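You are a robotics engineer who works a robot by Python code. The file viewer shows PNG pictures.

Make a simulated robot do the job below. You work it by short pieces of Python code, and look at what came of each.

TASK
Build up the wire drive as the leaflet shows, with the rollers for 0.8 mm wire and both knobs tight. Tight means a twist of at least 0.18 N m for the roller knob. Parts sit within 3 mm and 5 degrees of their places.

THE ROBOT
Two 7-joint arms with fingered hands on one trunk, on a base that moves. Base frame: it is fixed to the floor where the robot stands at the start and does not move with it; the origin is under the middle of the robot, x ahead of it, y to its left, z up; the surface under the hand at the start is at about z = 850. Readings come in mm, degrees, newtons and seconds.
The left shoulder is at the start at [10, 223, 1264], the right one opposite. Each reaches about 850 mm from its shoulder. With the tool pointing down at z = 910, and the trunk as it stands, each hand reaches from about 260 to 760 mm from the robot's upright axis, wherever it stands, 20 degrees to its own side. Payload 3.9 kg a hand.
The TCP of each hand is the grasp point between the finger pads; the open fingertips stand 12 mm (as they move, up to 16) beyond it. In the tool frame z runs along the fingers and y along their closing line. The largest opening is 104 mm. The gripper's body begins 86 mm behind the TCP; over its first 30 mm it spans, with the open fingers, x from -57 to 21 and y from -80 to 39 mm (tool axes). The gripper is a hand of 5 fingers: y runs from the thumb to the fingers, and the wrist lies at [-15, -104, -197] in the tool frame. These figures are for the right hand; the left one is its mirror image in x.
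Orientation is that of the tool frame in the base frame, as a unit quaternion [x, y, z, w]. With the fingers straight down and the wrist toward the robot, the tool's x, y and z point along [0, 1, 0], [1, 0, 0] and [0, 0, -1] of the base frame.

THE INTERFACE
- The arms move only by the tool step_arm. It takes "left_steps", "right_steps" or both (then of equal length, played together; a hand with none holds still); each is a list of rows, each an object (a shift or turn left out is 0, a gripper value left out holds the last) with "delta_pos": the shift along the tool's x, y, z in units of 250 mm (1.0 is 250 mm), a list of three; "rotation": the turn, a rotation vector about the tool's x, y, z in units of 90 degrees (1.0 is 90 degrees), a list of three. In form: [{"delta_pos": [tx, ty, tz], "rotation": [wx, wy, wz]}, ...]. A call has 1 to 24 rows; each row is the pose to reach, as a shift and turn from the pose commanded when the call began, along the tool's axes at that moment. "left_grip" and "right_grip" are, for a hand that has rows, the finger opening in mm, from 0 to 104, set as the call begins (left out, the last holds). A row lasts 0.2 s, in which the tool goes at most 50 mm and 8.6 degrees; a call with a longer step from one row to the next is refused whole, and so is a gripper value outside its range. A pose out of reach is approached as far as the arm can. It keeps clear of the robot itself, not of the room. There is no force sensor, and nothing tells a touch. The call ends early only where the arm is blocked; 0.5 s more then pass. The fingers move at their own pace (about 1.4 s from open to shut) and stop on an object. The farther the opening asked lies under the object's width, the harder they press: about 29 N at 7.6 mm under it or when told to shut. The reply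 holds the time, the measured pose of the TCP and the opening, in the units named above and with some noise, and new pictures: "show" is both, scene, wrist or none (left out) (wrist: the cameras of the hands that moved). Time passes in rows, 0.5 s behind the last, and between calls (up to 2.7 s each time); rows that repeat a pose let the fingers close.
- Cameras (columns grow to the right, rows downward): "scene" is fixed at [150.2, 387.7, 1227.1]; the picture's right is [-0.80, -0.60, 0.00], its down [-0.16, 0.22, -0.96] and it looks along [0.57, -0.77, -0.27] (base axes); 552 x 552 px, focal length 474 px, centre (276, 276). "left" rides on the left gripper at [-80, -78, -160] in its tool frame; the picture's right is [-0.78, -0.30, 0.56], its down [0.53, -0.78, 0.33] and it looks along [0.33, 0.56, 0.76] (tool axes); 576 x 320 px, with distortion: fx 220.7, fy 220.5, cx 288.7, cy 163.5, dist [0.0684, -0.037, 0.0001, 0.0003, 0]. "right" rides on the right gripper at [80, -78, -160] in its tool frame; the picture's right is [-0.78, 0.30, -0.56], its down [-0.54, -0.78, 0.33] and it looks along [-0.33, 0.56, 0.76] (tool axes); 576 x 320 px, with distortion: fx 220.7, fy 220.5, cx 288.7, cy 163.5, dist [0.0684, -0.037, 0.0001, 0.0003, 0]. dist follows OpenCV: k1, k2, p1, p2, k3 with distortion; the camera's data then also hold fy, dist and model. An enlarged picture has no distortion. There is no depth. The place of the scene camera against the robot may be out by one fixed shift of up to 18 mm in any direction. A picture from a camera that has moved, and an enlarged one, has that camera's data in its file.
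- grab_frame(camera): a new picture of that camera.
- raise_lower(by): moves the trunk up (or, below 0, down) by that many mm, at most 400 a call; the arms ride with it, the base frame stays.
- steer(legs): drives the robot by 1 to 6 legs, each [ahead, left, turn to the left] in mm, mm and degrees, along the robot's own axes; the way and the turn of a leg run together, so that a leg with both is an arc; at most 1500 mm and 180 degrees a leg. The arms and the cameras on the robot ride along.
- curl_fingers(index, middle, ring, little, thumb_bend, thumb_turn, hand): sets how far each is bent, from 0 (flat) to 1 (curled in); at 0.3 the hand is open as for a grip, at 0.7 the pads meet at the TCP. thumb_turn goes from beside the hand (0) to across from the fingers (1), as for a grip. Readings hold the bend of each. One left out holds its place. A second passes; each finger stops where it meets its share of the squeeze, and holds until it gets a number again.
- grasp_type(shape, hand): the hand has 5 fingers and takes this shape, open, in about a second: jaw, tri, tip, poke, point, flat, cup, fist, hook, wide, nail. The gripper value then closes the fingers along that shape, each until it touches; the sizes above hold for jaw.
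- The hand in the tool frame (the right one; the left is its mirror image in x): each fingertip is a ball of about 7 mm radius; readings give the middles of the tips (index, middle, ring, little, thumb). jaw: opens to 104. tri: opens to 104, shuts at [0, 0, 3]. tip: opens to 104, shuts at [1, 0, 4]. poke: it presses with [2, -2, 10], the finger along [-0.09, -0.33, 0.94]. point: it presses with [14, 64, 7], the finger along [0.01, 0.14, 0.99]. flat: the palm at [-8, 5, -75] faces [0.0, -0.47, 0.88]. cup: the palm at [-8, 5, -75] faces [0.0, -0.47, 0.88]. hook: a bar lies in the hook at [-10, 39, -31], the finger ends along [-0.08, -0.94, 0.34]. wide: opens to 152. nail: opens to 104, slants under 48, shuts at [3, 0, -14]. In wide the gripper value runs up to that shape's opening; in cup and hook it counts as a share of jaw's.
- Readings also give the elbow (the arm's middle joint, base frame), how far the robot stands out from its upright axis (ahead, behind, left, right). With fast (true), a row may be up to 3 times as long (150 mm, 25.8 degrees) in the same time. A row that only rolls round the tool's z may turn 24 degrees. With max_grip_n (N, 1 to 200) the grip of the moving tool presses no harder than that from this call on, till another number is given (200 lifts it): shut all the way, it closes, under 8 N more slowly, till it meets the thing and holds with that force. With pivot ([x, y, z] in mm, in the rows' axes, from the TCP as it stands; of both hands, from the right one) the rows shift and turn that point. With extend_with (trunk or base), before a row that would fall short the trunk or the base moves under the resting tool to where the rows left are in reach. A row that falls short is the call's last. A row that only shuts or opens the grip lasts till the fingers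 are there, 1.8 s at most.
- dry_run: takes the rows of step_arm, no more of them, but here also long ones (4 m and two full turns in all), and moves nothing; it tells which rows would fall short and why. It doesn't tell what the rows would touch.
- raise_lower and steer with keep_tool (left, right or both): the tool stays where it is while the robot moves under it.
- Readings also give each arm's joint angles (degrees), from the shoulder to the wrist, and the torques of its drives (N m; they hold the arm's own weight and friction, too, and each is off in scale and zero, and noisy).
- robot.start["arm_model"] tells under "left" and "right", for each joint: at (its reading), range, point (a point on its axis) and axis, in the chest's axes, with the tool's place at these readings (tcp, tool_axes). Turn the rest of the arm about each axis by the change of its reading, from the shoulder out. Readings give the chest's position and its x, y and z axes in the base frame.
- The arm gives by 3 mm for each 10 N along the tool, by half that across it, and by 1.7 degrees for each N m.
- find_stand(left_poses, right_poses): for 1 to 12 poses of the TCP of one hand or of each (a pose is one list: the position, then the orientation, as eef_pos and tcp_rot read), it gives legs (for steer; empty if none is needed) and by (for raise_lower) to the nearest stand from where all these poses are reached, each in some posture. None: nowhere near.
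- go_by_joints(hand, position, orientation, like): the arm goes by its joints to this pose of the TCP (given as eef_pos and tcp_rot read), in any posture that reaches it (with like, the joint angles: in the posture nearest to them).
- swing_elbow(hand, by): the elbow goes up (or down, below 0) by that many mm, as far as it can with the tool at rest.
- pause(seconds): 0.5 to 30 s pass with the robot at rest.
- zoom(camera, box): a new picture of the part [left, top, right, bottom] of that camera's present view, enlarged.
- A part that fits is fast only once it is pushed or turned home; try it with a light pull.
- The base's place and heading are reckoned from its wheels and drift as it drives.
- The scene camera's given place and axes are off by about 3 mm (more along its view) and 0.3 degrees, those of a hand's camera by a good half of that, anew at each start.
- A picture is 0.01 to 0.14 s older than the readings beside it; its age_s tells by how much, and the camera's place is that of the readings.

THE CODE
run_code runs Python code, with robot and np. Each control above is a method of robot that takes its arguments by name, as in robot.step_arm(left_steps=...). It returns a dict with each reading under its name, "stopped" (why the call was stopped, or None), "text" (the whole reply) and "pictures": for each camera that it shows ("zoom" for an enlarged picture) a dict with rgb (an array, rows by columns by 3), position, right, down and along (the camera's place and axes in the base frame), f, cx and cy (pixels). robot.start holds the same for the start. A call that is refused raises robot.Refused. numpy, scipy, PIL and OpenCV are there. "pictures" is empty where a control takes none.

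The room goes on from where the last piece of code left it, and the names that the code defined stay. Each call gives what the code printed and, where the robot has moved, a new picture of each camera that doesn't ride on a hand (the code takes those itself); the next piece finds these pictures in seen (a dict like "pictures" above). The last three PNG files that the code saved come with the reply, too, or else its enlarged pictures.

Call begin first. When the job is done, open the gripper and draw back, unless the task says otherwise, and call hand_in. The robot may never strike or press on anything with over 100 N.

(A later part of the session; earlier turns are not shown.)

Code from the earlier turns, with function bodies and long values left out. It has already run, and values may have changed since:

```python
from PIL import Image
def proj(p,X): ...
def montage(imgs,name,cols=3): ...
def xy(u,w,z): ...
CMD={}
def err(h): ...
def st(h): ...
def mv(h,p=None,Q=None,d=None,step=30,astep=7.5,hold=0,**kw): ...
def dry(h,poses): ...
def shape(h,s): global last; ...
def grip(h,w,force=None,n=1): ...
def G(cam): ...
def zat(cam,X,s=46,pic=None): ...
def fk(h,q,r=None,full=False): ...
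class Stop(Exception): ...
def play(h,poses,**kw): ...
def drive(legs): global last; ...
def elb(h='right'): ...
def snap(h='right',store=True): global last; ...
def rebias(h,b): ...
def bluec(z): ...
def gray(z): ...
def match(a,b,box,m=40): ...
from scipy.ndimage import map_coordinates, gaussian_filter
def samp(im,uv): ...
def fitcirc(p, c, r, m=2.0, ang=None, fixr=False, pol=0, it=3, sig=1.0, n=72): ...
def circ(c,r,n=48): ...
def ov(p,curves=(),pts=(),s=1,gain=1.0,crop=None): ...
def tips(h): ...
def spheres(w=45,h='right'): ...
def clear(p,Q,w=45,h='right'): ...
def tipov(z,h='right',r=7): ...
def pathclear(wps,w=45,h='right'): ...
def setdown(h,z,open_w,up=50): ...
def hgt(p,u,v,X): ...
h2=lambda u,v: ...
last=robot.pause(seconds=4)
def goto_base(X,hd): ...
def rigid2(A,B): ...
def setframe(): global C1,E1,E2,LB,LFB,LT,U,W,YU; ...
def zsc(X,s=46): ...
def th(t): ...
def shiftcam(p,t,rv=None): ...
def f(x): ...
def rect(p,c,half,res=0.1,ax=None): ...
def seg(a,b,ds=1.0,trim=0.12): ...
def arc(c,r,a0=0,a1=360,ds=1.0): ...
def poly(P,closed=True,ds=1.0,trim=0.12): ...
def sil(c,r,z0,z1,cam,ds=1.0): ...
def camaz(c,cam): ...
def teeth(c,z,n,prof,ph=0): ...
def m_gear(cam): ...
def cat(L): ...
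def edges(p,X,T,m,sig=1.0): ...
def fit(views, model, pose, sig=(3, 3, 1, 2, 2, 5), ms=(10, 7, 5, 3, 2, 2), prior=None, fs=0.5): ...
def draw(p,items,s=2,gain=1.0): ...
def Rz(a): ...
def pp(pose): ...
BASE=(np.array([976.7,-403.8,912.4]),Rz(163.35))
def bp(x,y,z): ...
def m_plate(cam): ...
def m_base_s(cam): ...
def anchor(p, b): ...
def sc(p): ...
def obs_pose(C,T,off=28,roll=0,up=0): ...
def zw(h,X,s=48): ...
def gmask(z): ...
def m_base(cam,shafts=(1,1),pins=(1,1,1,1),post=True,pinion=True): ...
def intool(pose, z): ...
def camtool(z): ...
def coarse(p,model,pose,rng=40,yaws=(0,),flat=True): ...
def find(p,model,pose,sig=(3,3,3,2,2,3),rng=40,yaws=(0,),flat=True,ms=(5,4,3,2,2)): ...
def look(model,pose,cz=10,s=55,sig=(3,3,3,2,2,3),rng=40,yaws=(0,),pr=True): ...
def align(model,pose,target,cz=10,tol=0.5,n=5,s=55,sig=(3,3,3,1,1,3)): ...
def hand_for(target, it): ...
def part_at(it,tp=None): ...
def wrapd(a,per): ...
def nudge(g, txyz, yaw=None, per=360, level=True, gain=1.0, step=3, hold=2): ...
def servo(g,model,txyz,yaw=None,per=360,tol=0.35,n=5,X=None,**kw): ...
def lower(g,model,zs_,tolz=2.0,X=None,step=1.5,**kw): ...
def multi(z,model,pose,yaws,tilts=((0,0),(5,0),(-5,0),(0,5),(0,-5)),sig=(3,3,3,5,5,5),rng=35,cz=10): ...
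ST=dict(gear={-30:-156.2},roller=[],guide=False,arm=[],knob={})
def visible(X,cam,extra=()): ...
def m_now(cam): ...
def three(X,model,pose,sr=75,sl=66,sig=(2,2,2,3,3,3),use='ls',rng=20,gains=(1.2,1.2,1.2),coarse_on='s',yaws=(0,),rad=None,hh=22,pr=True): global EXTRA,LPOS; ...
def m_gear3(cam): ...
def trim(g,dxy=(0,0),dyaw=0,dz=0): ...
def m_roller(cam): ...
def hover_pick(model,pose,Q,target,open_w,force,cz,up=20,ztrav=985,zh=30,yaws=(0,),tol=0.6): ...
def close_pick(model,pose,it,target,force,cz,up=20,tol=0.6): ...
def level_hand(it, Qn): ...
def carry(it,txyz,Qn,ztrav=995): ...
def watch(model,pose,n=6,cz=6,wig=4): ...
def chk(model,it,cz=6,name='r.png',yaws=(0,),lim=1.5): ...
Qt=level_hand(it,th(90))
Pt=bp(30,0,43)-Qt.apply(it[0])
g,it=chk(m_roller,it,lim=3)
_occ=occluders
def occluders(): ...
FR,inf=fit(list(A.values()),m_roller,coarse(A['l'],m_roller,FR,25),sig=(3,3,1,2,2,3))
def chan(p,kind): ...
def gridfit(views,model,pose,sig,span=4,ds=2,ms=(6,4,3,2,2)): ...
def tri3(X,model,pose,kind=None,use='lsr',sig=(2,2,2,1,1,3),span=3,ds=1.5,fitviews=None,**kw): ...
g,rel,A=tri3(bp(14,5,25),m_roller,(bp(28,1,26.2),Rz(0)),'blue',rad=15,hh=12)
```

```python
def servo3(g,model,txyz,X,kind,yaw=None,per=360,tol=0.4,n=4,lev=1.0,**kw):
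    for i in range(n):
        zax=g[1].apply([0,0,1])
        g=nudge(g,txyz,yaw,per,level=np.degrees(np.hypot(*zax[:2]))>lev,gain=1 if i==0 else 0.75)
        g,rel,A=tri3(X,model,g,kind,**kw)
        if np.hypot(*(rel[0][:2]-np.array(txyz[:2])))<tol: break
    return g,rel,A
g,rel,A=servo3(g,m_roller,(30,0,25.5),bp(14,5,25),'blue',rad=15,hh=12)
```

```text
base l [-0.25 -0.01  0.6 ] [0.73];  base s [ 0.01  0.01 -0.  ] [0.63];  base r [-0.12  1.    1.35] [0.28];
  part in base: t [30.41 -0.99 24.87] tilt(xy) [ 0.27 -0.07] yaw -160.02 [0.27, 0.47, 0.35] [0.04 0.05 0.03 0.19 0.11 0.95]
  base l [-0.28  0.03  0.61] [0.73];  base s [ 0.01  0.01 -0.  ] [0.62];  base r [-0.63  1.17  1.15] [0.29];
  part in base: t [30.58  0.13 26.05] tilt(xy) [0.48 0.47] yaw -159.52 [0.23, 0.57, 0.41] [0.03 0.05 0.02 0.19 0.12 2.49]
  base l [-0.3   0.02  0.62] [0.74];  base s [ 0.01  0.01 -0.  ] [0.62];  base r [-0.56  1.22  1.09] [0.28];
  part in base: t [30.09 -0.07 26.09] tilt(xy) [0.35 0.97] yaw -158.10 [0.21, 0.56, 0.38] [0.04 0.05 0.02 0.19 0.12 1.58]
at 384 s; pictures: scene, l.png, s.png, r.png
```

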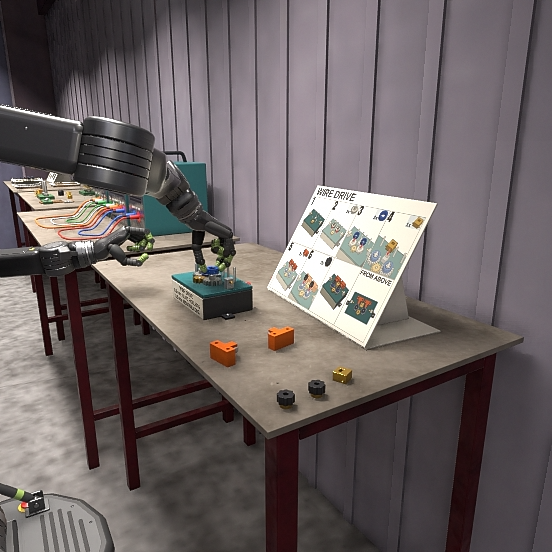

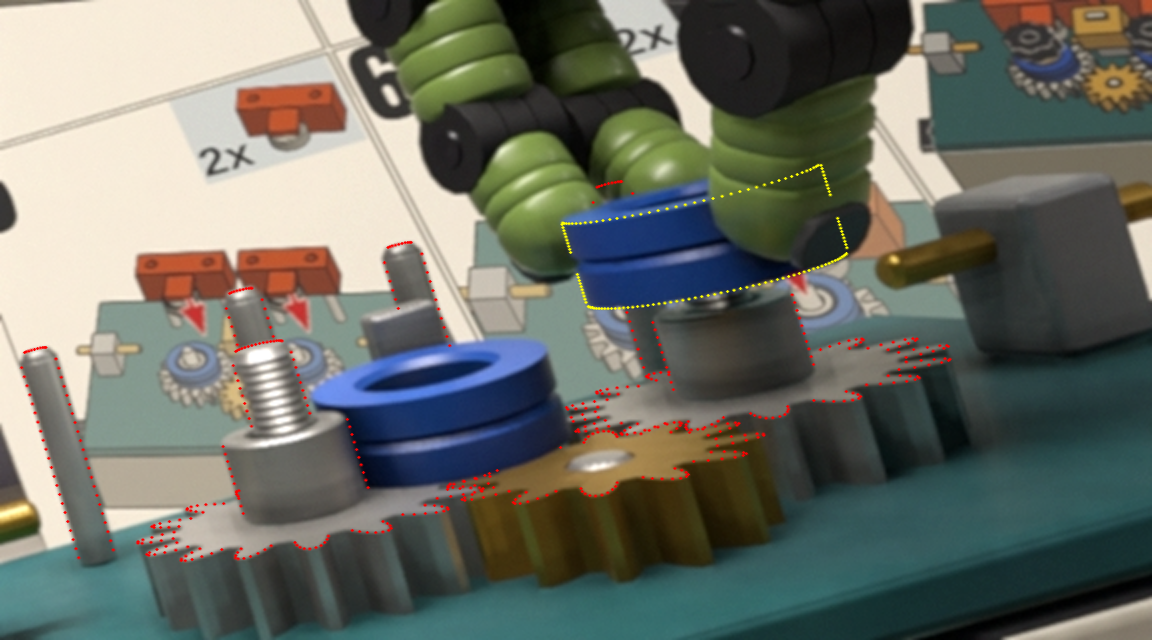

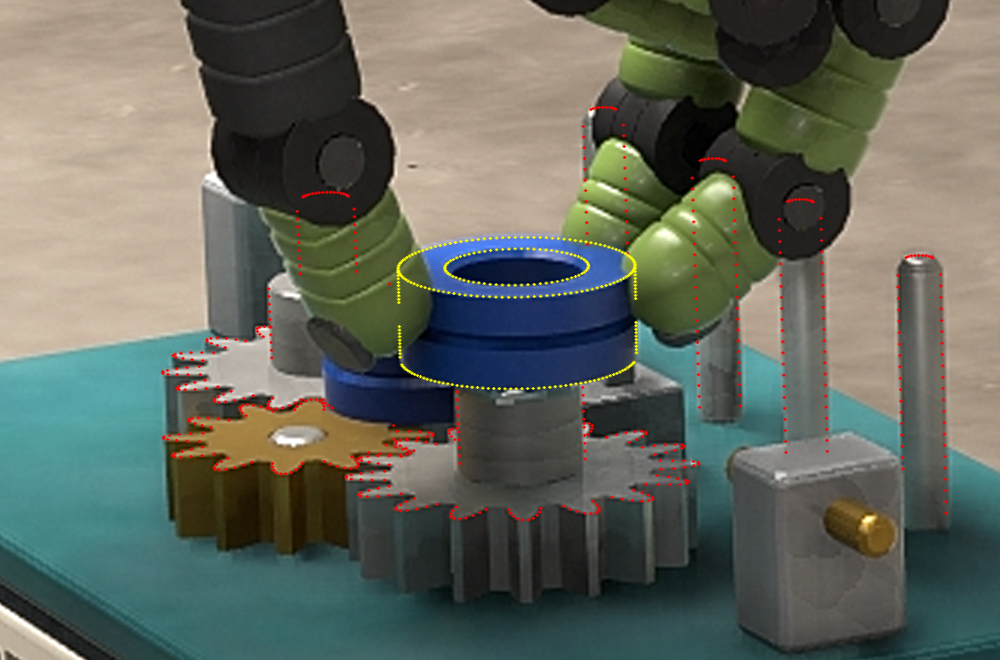

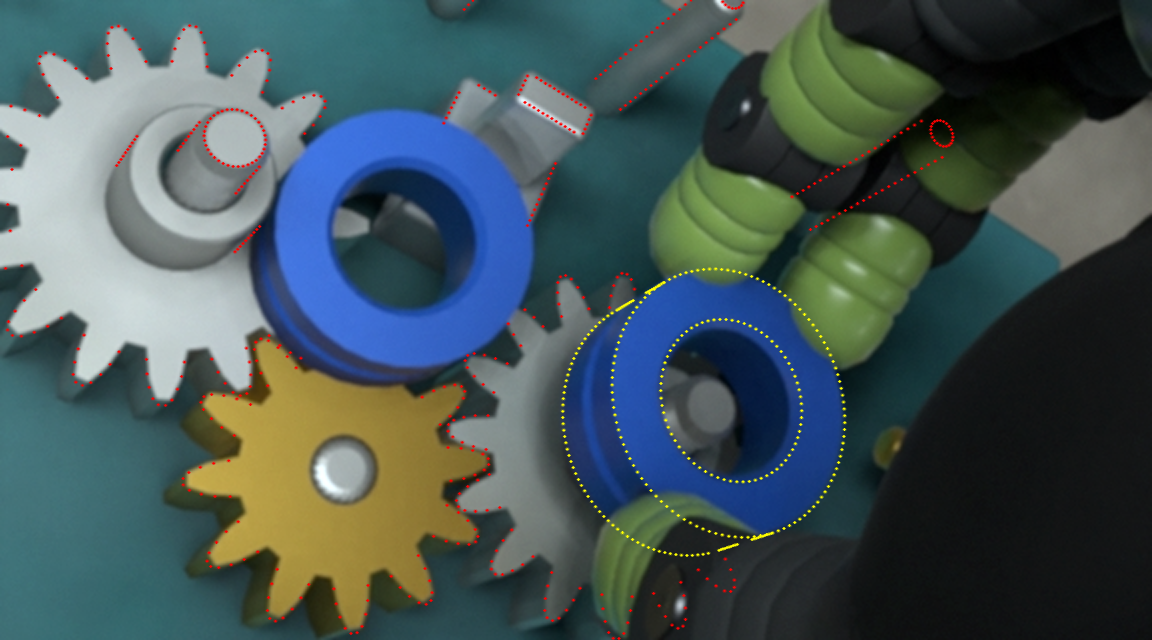

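```python
def lower3(g,model,zs_,X,kind,tolz=1.8,step=1.5,**kw):
    for zt in zs_:
        z0=g[0][2]-BASE[0][2]
        mv('right',d=[0,0,zt-z0],step=step,hold=2,quiet=True); e,_=err('right')
        print('aim',zt,'arm err',e,'w',last['right_width'])
        g,rel,A=tri3(X,model,(g[0]+[0,0,zt-z0],g[1]),kind,span=1.5,**kw)
        if abs(rel[0][2]-zt)>tolz or np.degrees(np.hypot(*g[1].apply([0,0,1])[:2]))>5: print('  !! not following'); return g,rel,A,False
    return g,rel,A,True
g,rel,A,ok=lower3(g,m_roller,[21,17,12.5],bp(14,5,22),'blue',rad=15,hh=12)
```

```text
aim 21 arm err [-0.25  0.03  0.56] w 20.9
  base l [-0.3  -0.01  0.62] [0.7];  base s [ 0.01  0.01 -0.  ] [0.6];  base r [-0.22  0.4   0.09] [0.27];
  part in base: t [29.76 -0.5  19.9 ] tilt(xy) [0.14 0.84] yaw -159.54 [0.31, 0.52, 0.38] [0.04 0.05 0.03 0.19 0.12 1.57]
aim 17 arm err [-0.65 -0.27  1.85] w 22.2
  base l [-0.25  0.05  0.64] [0.68];  base s [ 0.01  0.01 -0.01] [0.59];  base r [-0.42  1.59  0.69] [0.28];
  part in base: t [30.2  -0.53 17.85] tilt(xy) [1.44 0.83] yaw -155.77 [0.25, 0.45, 0.4] [0.04 0.05 0.03 0.2  0.11 0.85]
aim 12.5 arm err [-1.05  0.53  1.31] w 22.4
  base l [-0.23  0.1   0.62] [0.67];  base s [0. 0. 0.] [0.46];  base r [-0.75  0.05  0.4 ] [0.25];
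  part in base: t [29.87 -0.97 12.52] tilt(xy) [2.51 0.66] yaw -150.11 [0.32, 0.5, 0.33] [0.03 0.05 0.03 0.21 0.12 0.64]
at 387 s; pictures: scene, l.png, s.png, r.png
```

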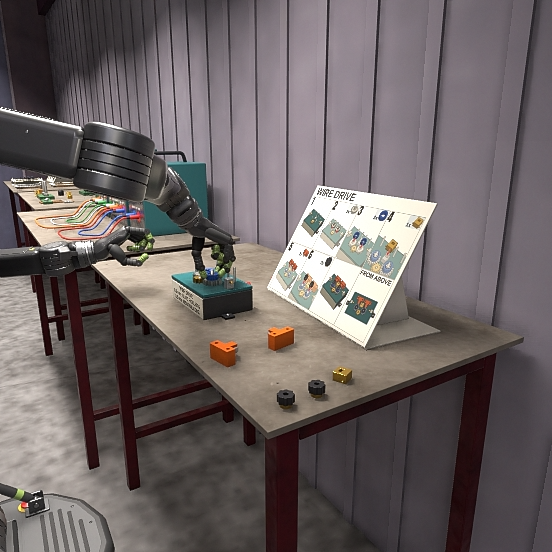

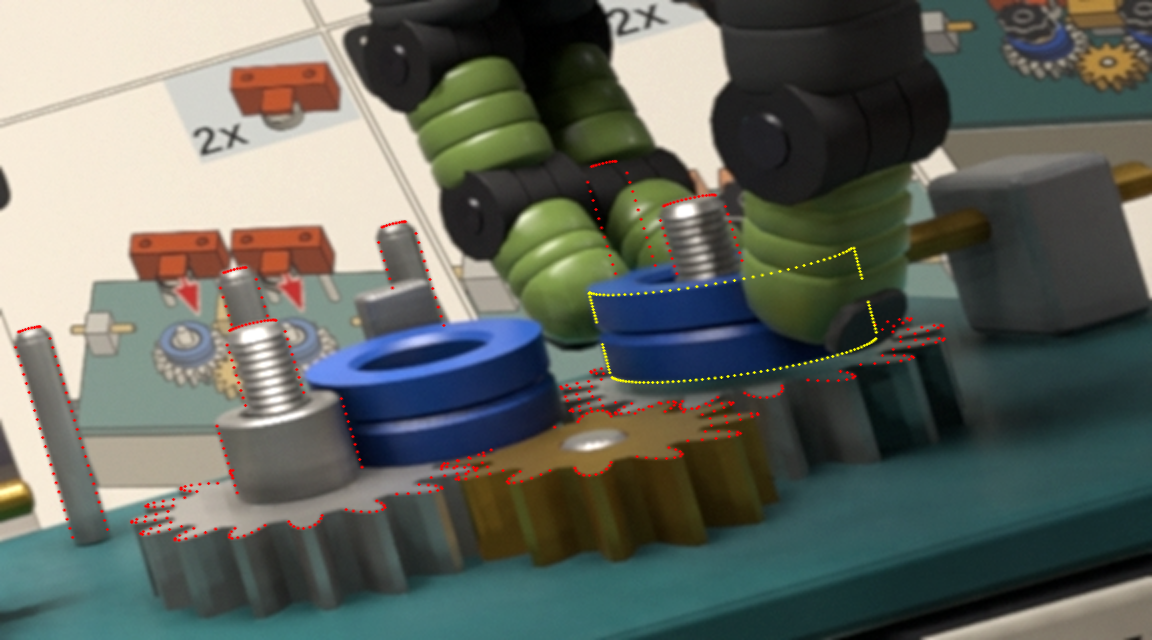

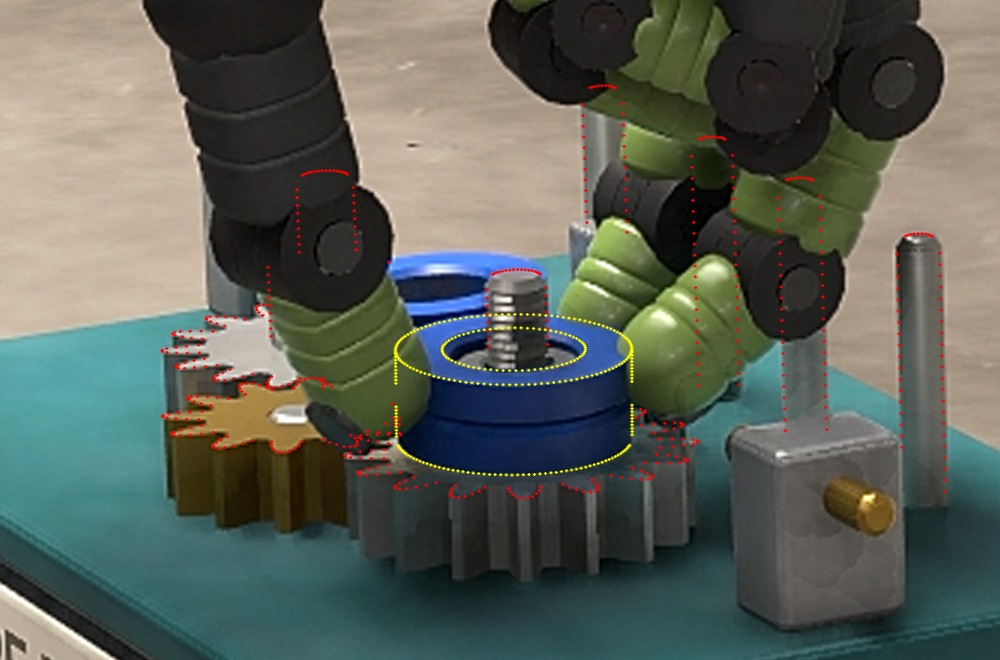

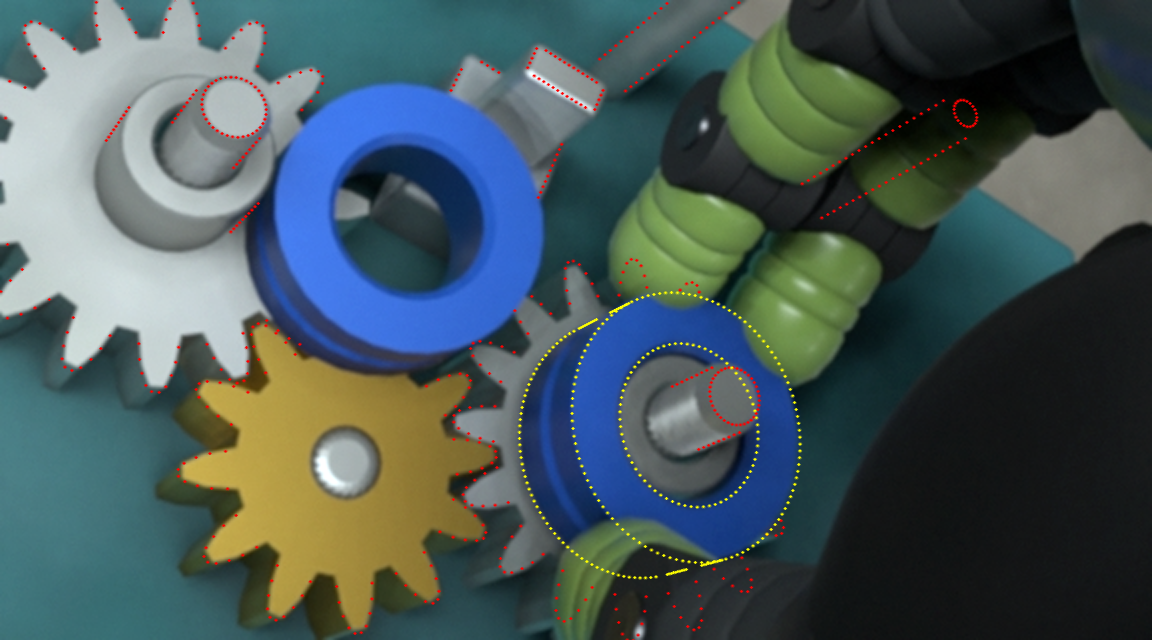

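```python
mv('right',d=[0,0,-0.8],hold=2)
grip('right',31,n=3)
mv('right',d=[0,0,50],step=6)
ST['roller']=[30]
Q=th(90); P=bp(0,5,0)+Q.apply([-55,30,0]); P[2]=990; mv('right',P,Q,hold=2)
g,rel,A=tri3(bp(0,5,18),m_roller,(bp(30,0,11),Rz(0)),'blue',sr=80,span=1.5)
FR,rel,A=tri3(bp(0,5,18),m_roller,FR,'blue',sr=80,span=1.5)
```

```text
right t 387.9 pos [ 946.8 -396.7  934.8] yaw -106.8 err [-0.65 -0.27  0.51] aerr [-0.03 -0.09  0.13] w 22.5
grip 31 -> 31.3 [0.58, 0.58, 0.96, 0.97, 0.58, 1.0] [[8.5, 21.9, 3.8], [-7.7, 22.3, 4.1], [-25.1, -6.6, -55.4], [-37.2, -7.3, -62.8], [0.2, -24.8, 1.9]]
right t 391.7 pos [ 946.9 -395.5  987.4] yaw -106.8 err [-0.55  0.93  3.11] aerr [-0.03 -0.09  0.13] w 30.9
right t 392.6 pos [ 912.8 -421.   991.5] yaw -106.9 err [-1.16  0.47  1.5 ] aerr [-0.23  0.03 -0.16] w 30.9
  base l [-0.29  0.01  0.68] [0.72];  base s [ 0.01  0.01 -0.  ] [0.74];  base r [-0.48  1.    0.59] [0.44];
  part in base: t [30.13 -0.17 11.22] tilt(xy) [ 0.16 -0.51] yaw -154.35 [0.35, 0.65, 0.6] [0.03 0.03 0.03 0.15 0.12 0.43]
  base l [-0.28  0.03  0.68] [0.72];  base s [ 0.01  0.01 -0.  ] [0.75];  base r [-0.48  1.    0.55] [0.44];
  part in base: t [-7.5   5.93 11.64] tilt(xy) [-0.9  -3.08] yaw -160.12 [0.54, 0.6, 0.43] [0.03 0.03 0.02 0.12 0.11 0.47]
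at 393 s; pictures: scene, l.png, s.png, r.png
```

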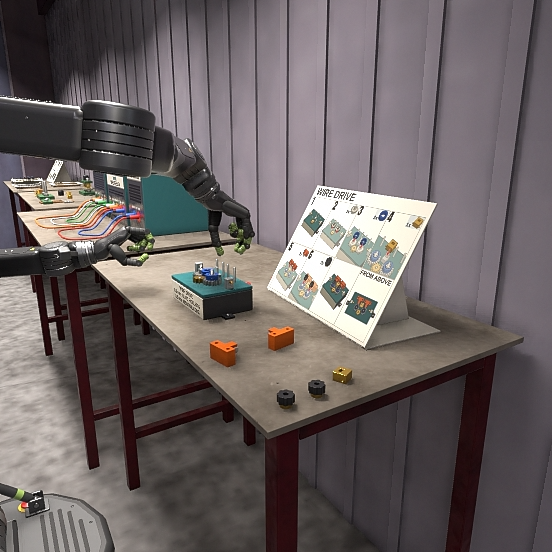

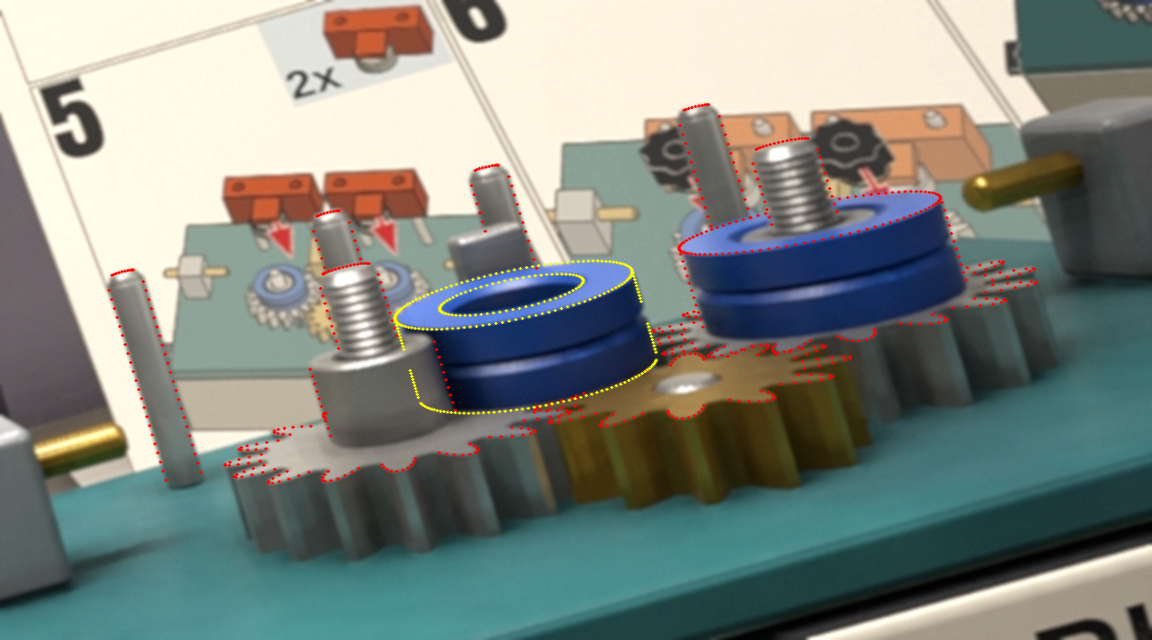

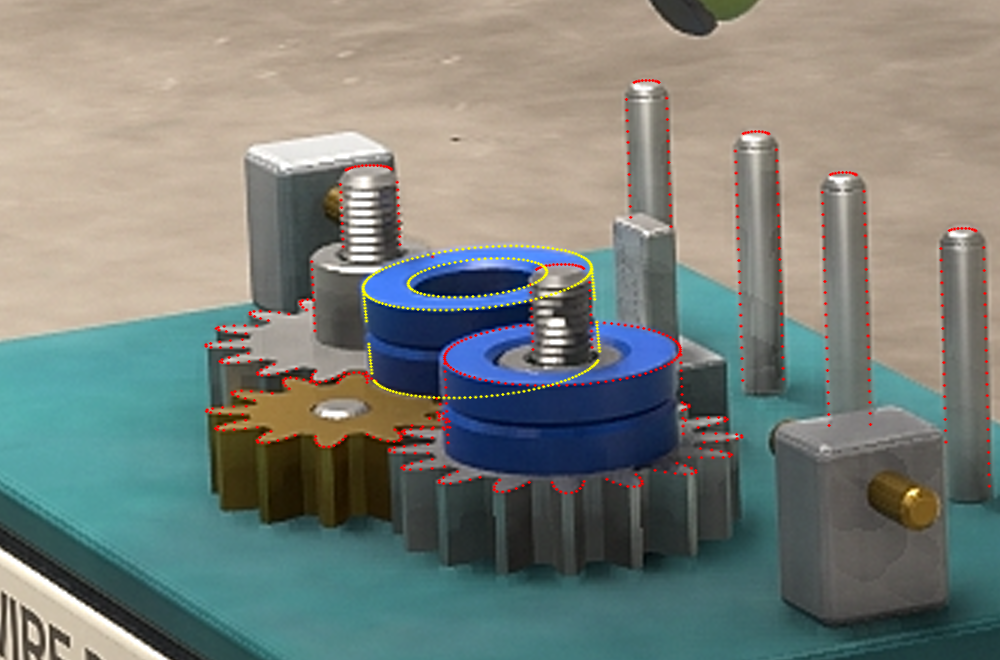

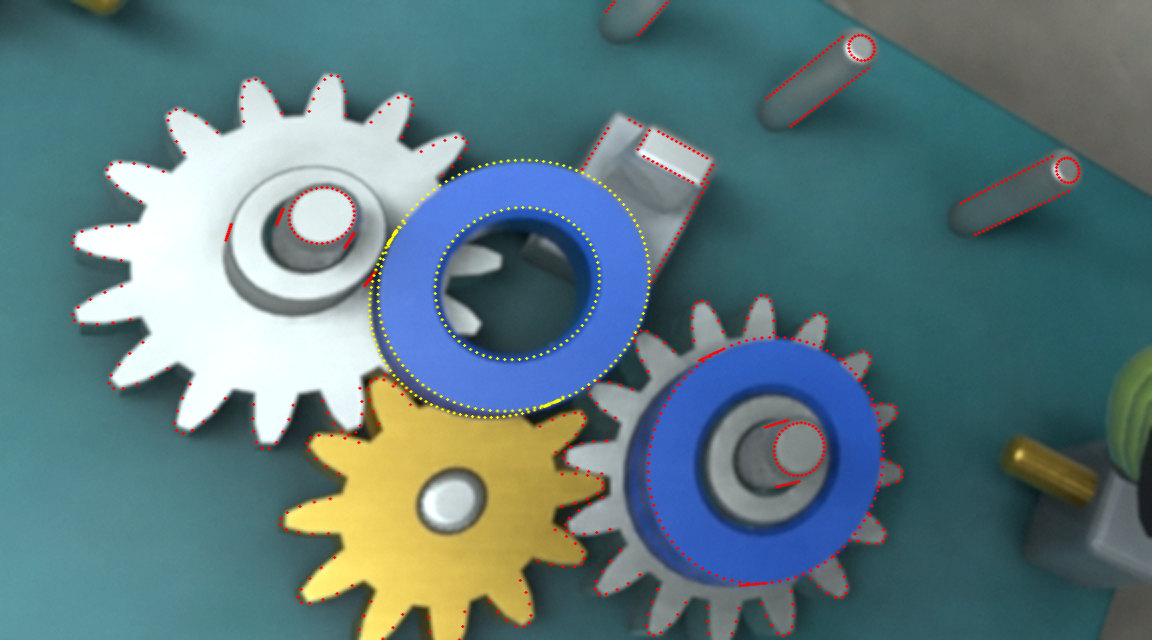

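```python
shape('right','tip'); grip('right',39)
Q=th(58); P=FR[0]+[0,0,40]
mv('right',P+[0,0,25],Q,step=15); mv('right',P,step=8,hold=2); elb()
def look2(model,pose,cz,kind=None,s=58,sig=(3,3,1.5,1,1,3),rng=30,yaws=(0,),name='r.png',sc_=1):
    z=gmask(zw('right',pose[0]+[0,0,cz],s)); g,inf=find(chan(z,kind) if kind else z,model,pose,sig=sig,rng=rng,yaws=yaws); it=intool(g,z)
    print('  ',pp(g),inf['inl'],'in tool',it[0],'tilt',np.degrees(it[1].apply([0,0,-1])[:2]))
    Image.fromarray(draw(z,[(model,g)],sc_,gain=1.2)).save(name); return z,g,it
z,g,it=look2(m_roller,FR,6,'blue')
d=it[0]-[0.3,0,30]; mv('right',d=Q.apply(d),step=4,hold=2)
z,g,it=look2(m_roller,FR,6,'blue'); print([last['right_fingertips'][k] for k in (0,4)])
_,_,A=three(bp(-5,5,25),None,g,use='ls')
```

```text
tip 93.8 [0.32, 0.91, 0.95, 0.96, 0.35, 0.98] [[1.2, 55.1, 3.1], [-8.3, -2.4, -44.8], [-25.1, -6.6, -55.4], [-36.4, -8.5, -61.3], [0.1, -58.8, 2.3]]
grip 39 -> 38.8 [0.55, 0.93, 0.95, 0.96, 0.54, 1.0] [[0.4, 25.9, 3.2], [-8.9, -3.8, -47.2], [-25.1, -7.7, -55.2], [-36.0, -9.1, -62.4], [-0.3, -27.7, 2.9]]
right t 397.0 pos [ 980.6 -411.6  989.6] yaw -74.5 err [-1.59  0.03  0.56] aerr [-0.05  0.34  0.26] w 38.3
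right t 398.4 pos [ 981.7 -411.7  964.9] yaw -74.7 err [-0.49 -0.07  0.86] aerr [-0.05  0.34  0.03] w 38.3
elbow uw [ 231.58 -110.25 1217.2 ] [79.2, 36.9, -94.1, 94.2, 60.5, -47.5, 33.4]
   t [ 981.26 -412.    923.5 ] tilt(xy) [2.12 4.97] yaw 3.57 [0.4] in tool [ 0.64  0.91 41.91] tilt [-3.02  4.28]
right t 399.5 pos [ 981.5 -411.5  953.9] yaw -74.7 err [-1.26  0.92  1.77] aerr [-0.05  0.34  0.03] w 38.3
   t [ 980.26 -410.73  924.82] tilt(xy) [3.23 4.36] yaw 2.98 [0.37] in tool [-0.17 -0.21 27.19] tilt [-3.93  3.4 ]
[[0.4, 25.9, 3.2], [-0.1, -27.6, 3.5]]
  base l [-0.52 -0.22  0.49] [0.65];  base s [0.01 0.01 0.  ] [0.67];
at 400 s; pictures: scene, r.png, l.png, s.png
```

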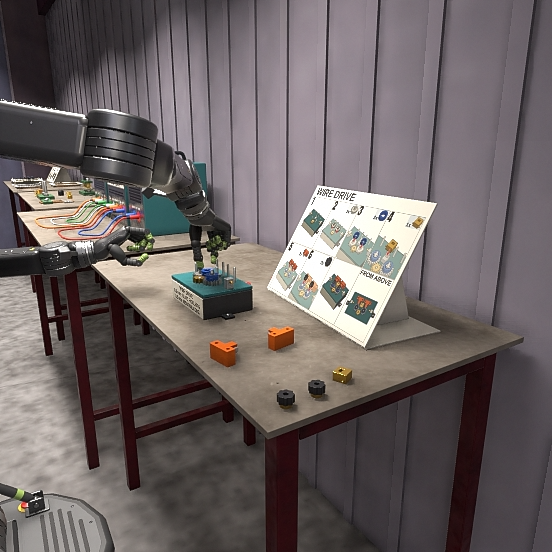

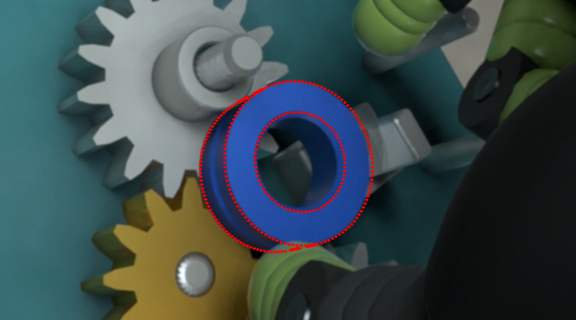

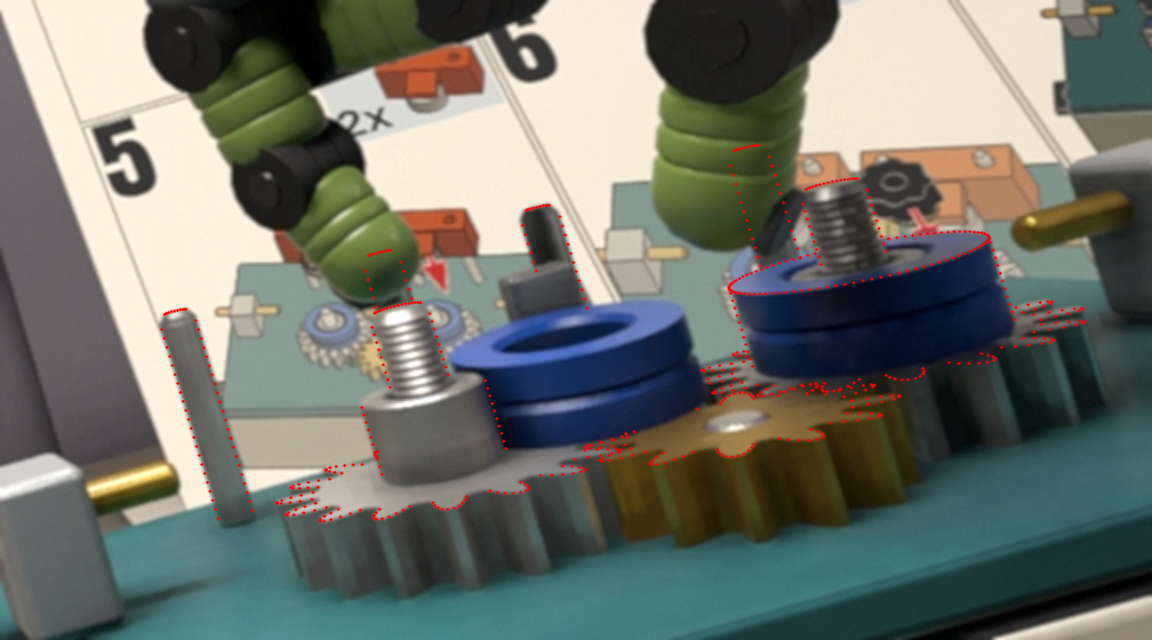

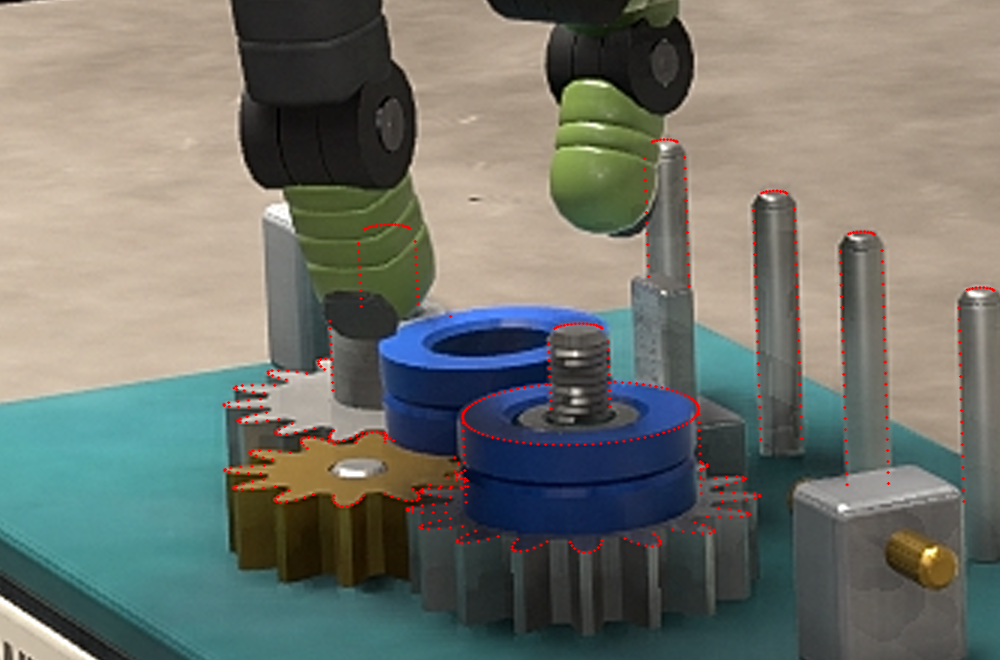

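```python
rebias('right',[-0.6,0.4,1.3])
P=CMD['right'][0].copy(); P[2]=939; mv('right',P,step=4,hold=2)
FRt=FR
z,g,it=look2(m_roller,FR,6,None,sig=(3,3,1,.5,.5,3))
P=CMD['right'][0]+Q.apply([it[0][0]-0.3,it[0][1]+0.5,0]); P[2]=935.3; mv('right',P,step=2,hold=2)
z,g,it=look2(m_roller,FR,6,None,sig=(3,3,1,.5,.5,3),sc_=2)
c=g[0]+g[1].apply([0,0,7]); print('grip centre in tool',intool((c,g[1]),z)[0],[last['right_fingertips'][k] for k in (0,4)])
_,_,A=three(bp(-5,5,22),None,g,use='ls')
```

```text
right t 400.8 pos [ 982.8 -412.6  939.5] yaw -74.7 err [ 0.64 -0.58  0.5 ] aerr [-0.05  0.34  0.03] w 38.3
   t [ 980.5  -411.25  923.34] tilt(xy) [1.96 2.64] yaw 2.84 [0.63] in tool [-0.34 -1.26 13.97] tilt [-2.25  2.08]
right t 401.7 pos [ 980.6 -411.7  934.4] yaw -74.7 err [-0.74 -0.25 -0.9 ] aerr [-0.05  0.34  0.03] w 38.3
   t [ 981.63 -410.71  924.47] tilt(xy) [1.87 2.54] yaw 2.82 [0.62] in tool [1.02 0.63 9.83] tilt [-2.14  2.  ]
grip centre in tool [1.28 0.39 2.84] [[0.4, 25.9, 3.2], [-0.1, -27.6, 3.5]]
  base l [-0.62 -0.37  0.45] [0.54];  base s [0.02 0.02 0.  ] [0.58];
at 402 s; pictures: scene, r.png, l.png, s.png
```

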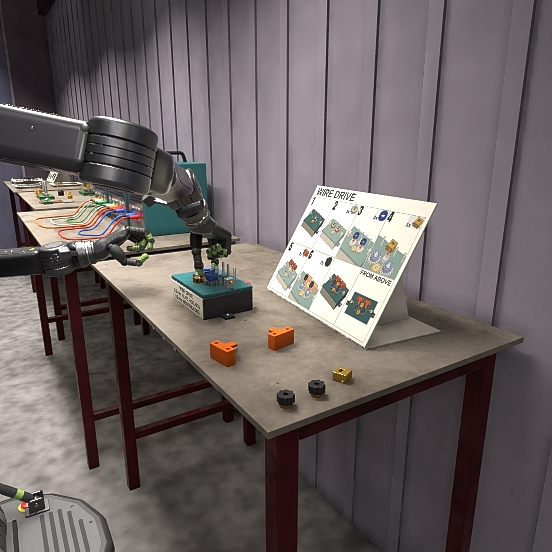

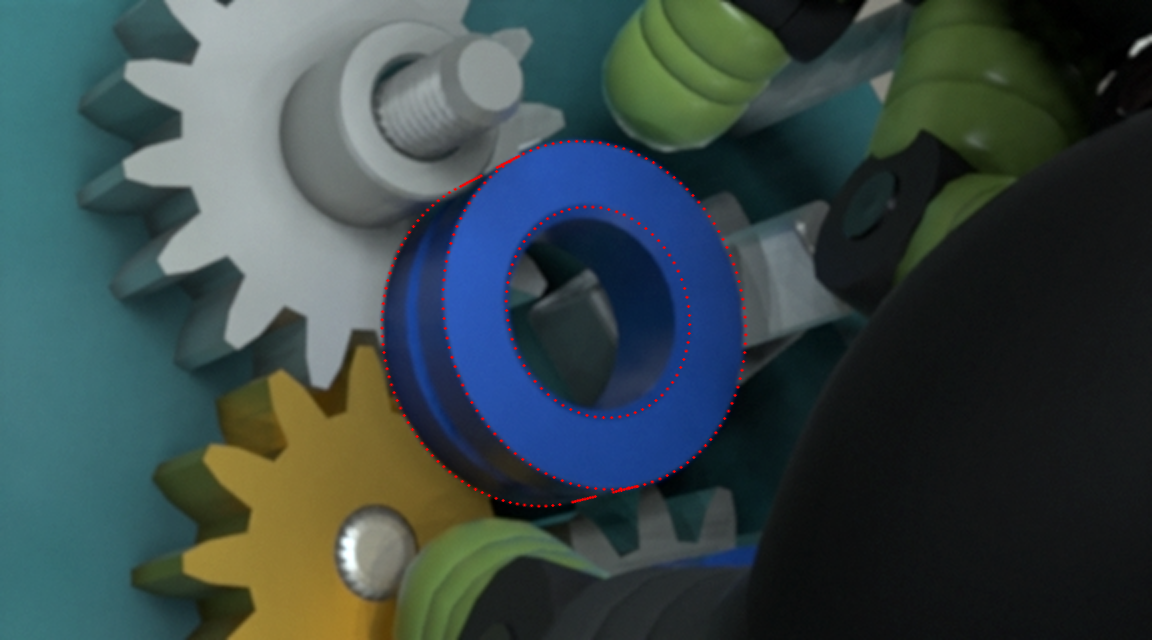

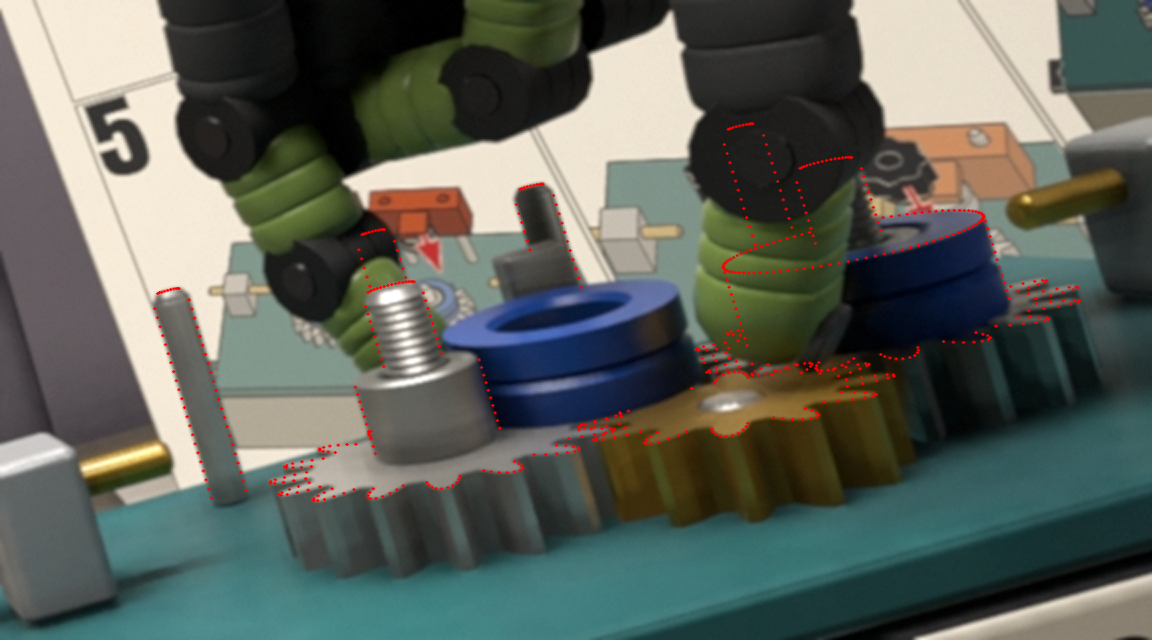

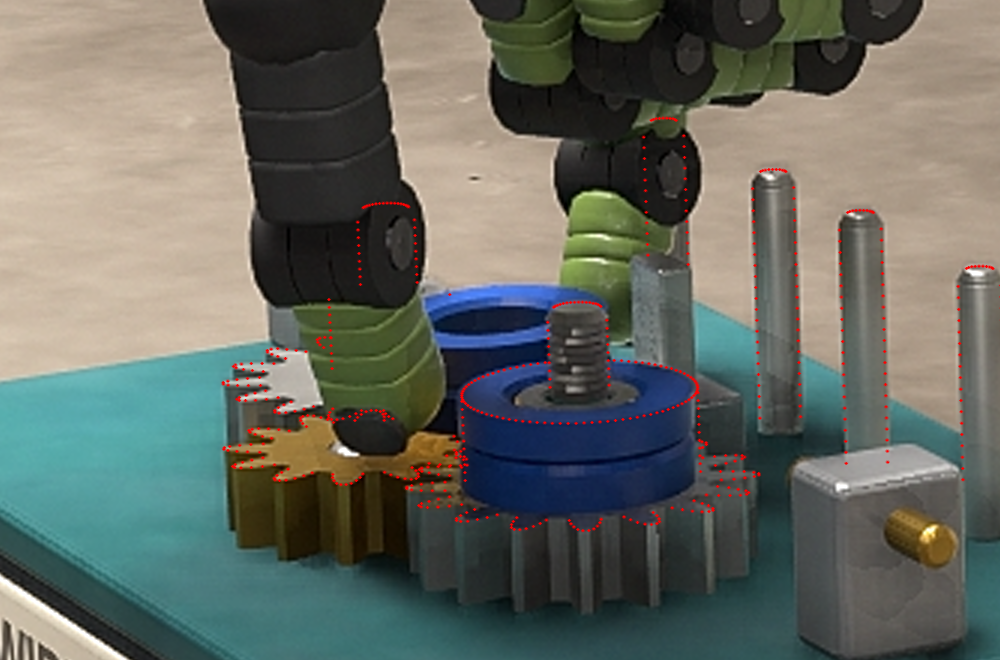

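```python
for i in range(3):
    dx=intool((g[0]+g[1].apply([0,0,7]),g[1]),z)[0][0]-0.3
    if abs(dx)<0.45: break
    mv('right',d=Q.apply([dx*0.8,0,0]),hold=2,quiet=True); z,g,it=look2(m_roller,FRt,6,None,sig=(3,3,1,.5,.5,3))
grip('right',0,force=5,n=6)
FR=None
mv('right',d=[0,0,5],step=2,hold=2)
g,it,ims=watch(m_roller,(g[0]+[0,0,5],g[1]),3,wig=0.01)
montage(ims,'r.png',2)
_,_,A=three(bp(-5,5,22),None,g,use='ls',rad=15,hh=12)
```

```text
t [ 981.23 -409.62  924.83] tilt(xy) [1.94 2.48] yaw 2.70 [0.65] in tool [-0.04 -0.06 10.08] tilt [-2.18  1.92]
grip 0 -> 25.9 [0.61, 0.99, 1.0, 1.0, 0.59, 1.0] [[0.2, 18.3, 3.5], [-9.1, -3.0, -57.0], [-25.2, -5.7, -62.5], [-37.4, -6.2, -69.3], [0.1, -21.0, 3.0]]
right t 405.8 pos [ 981.5 -411.4  939.3] yaw -74.7 err [-0.6  -0.15 -1.  ] aerr [-0.05  0.34  0.03] w 25.8
405.8 in tool [ 0.68 -0.95  9.7 ] tilt [-0.99  1.96] [0.53] 25.8 [[0.2, 18.3, 3.5], [-9.1, -3.0, -57.0], [0.1, -21.0, 3.0]]
408.5 in tool [ 0.44 -0.37  9.7 ] tilt [-1.26  0.32] [0.54] 25.1 [[0.1, 18.4, 4.4], [-9.1, -3.0, -57.0], [0.0, -20.9, 3.3]]
411.2 in tool [ 0.36 -0.53  9.78] tilt [-1.22  0.75] [0.51] 25.1 [[-0.8, 17.6, 4.4], [-9.1, -3.0, -57.0], [0.0, -20.9, 3.3]]
  base l [-0.63 -0.28  0.47] [0.55];  base s [0.01 0.01 0.01] [0.66];
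at 411 s; pictures: scene, r.png, l.png, s.png
```

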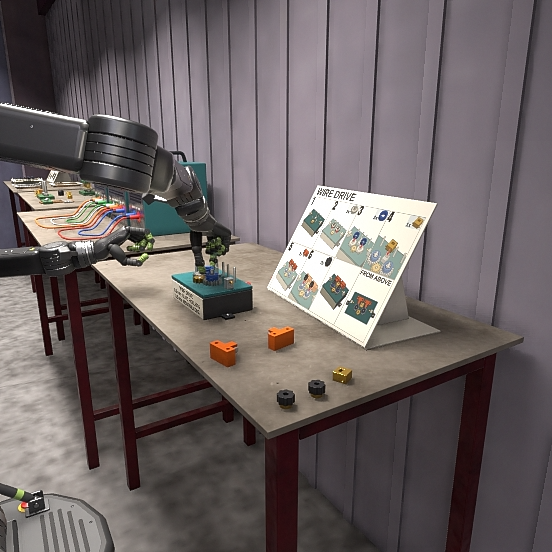

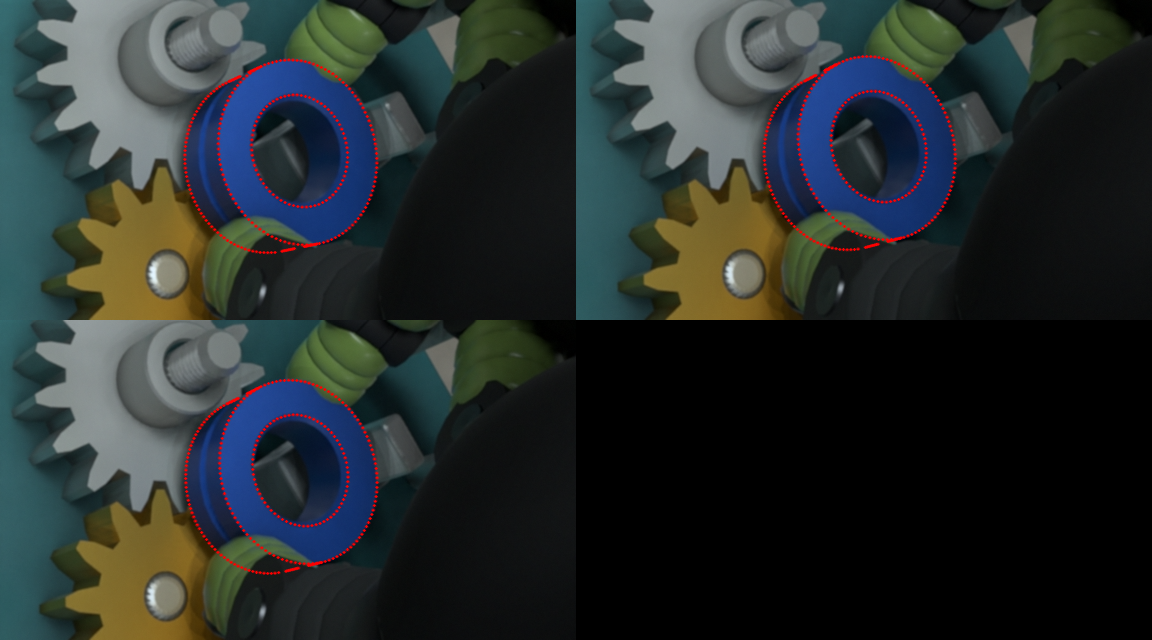

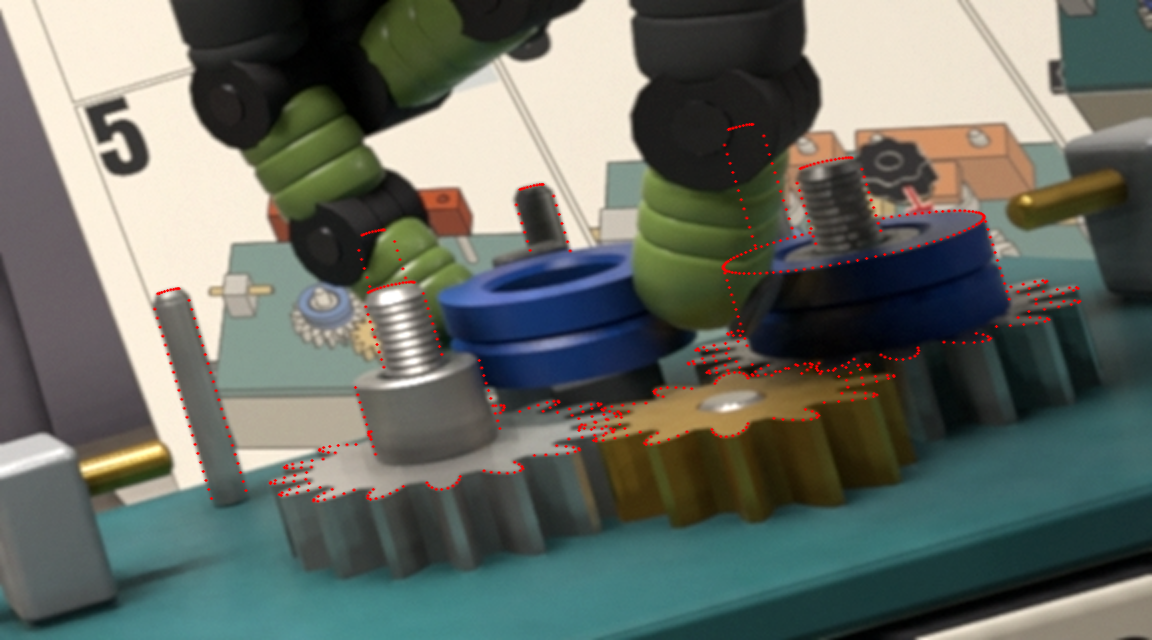

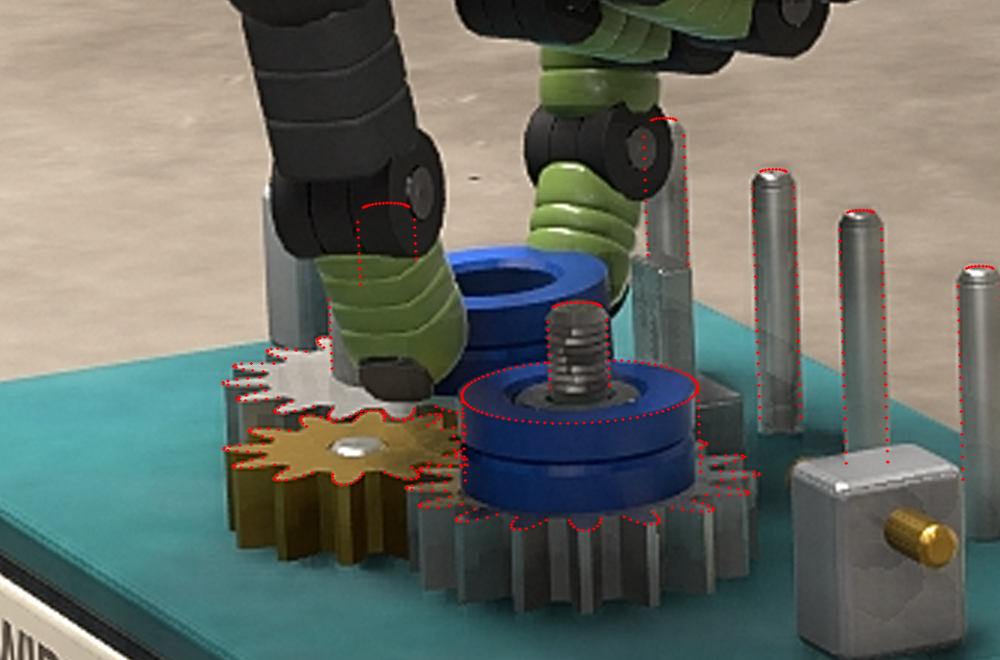

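```python
mv('right',d=BASE[1].apply([1,0,9]),step=3,quiet=True)
mv('right',d=[0,0,14],step=4,hold=1); g,it=chk(m_roller,it,lim=2.5)
g=nudge(g,(-30,0,39),level=False,step=5)
g,rel,A=tri3(bp(-14,5,28),m_roller,g,'blue',rad=15,hh=12)
assert np.hypot(rel[0][0]+30,rel[0][1])<3
g=nudge(g,(-30,0,37.5)); 
g,rel,A=servo3(g,m_roller,(-30,0,25.8),bp(-14,5,25),'blue',rad=15,hh=12)
```

```text
right t 413.4 pos [ 980.3 -411.6  963.4] yaw -74.7 err [-0.84 -0.64  0.1 ] aerr [-0.05  0.34  0.03] w 25.1
413.4 in tool [-0.09 -0.63  9.45] tilt [-0.95  1.3 ] [0.54] 25.1
  base l [-0.68 -0.05  0.72] [0.66];  base s [ 0.02  0.03 -0.  ] [0.73];  base r [0.44 1.18 0.73] [0.17];
  part in base: t [-31.89   0.2   39.59] tilt(xy) [-1.03 -1.51] yaw -163.41 [0.28, 0.34, 0.48] [0.03 0.04 0.03 0.19 0.14 1.36]
  base l [-0.7  -0.2   0.51] [0.63];  base s [ 0.02  0.02 -0.  ] [0.72];  base r [-1.72  1.59 -0.24] [0.15];
  part in base: t [-30.21   0.22  25.96] tilt(xy) [-0.48 -1.15] yaw -163.52 [0.31, 0.32, 0.46] [0.03 0.05 0.03 0.17 0.14 3.  ]
at 417 s; pictures: scene, l.png, s.png, r.png
```

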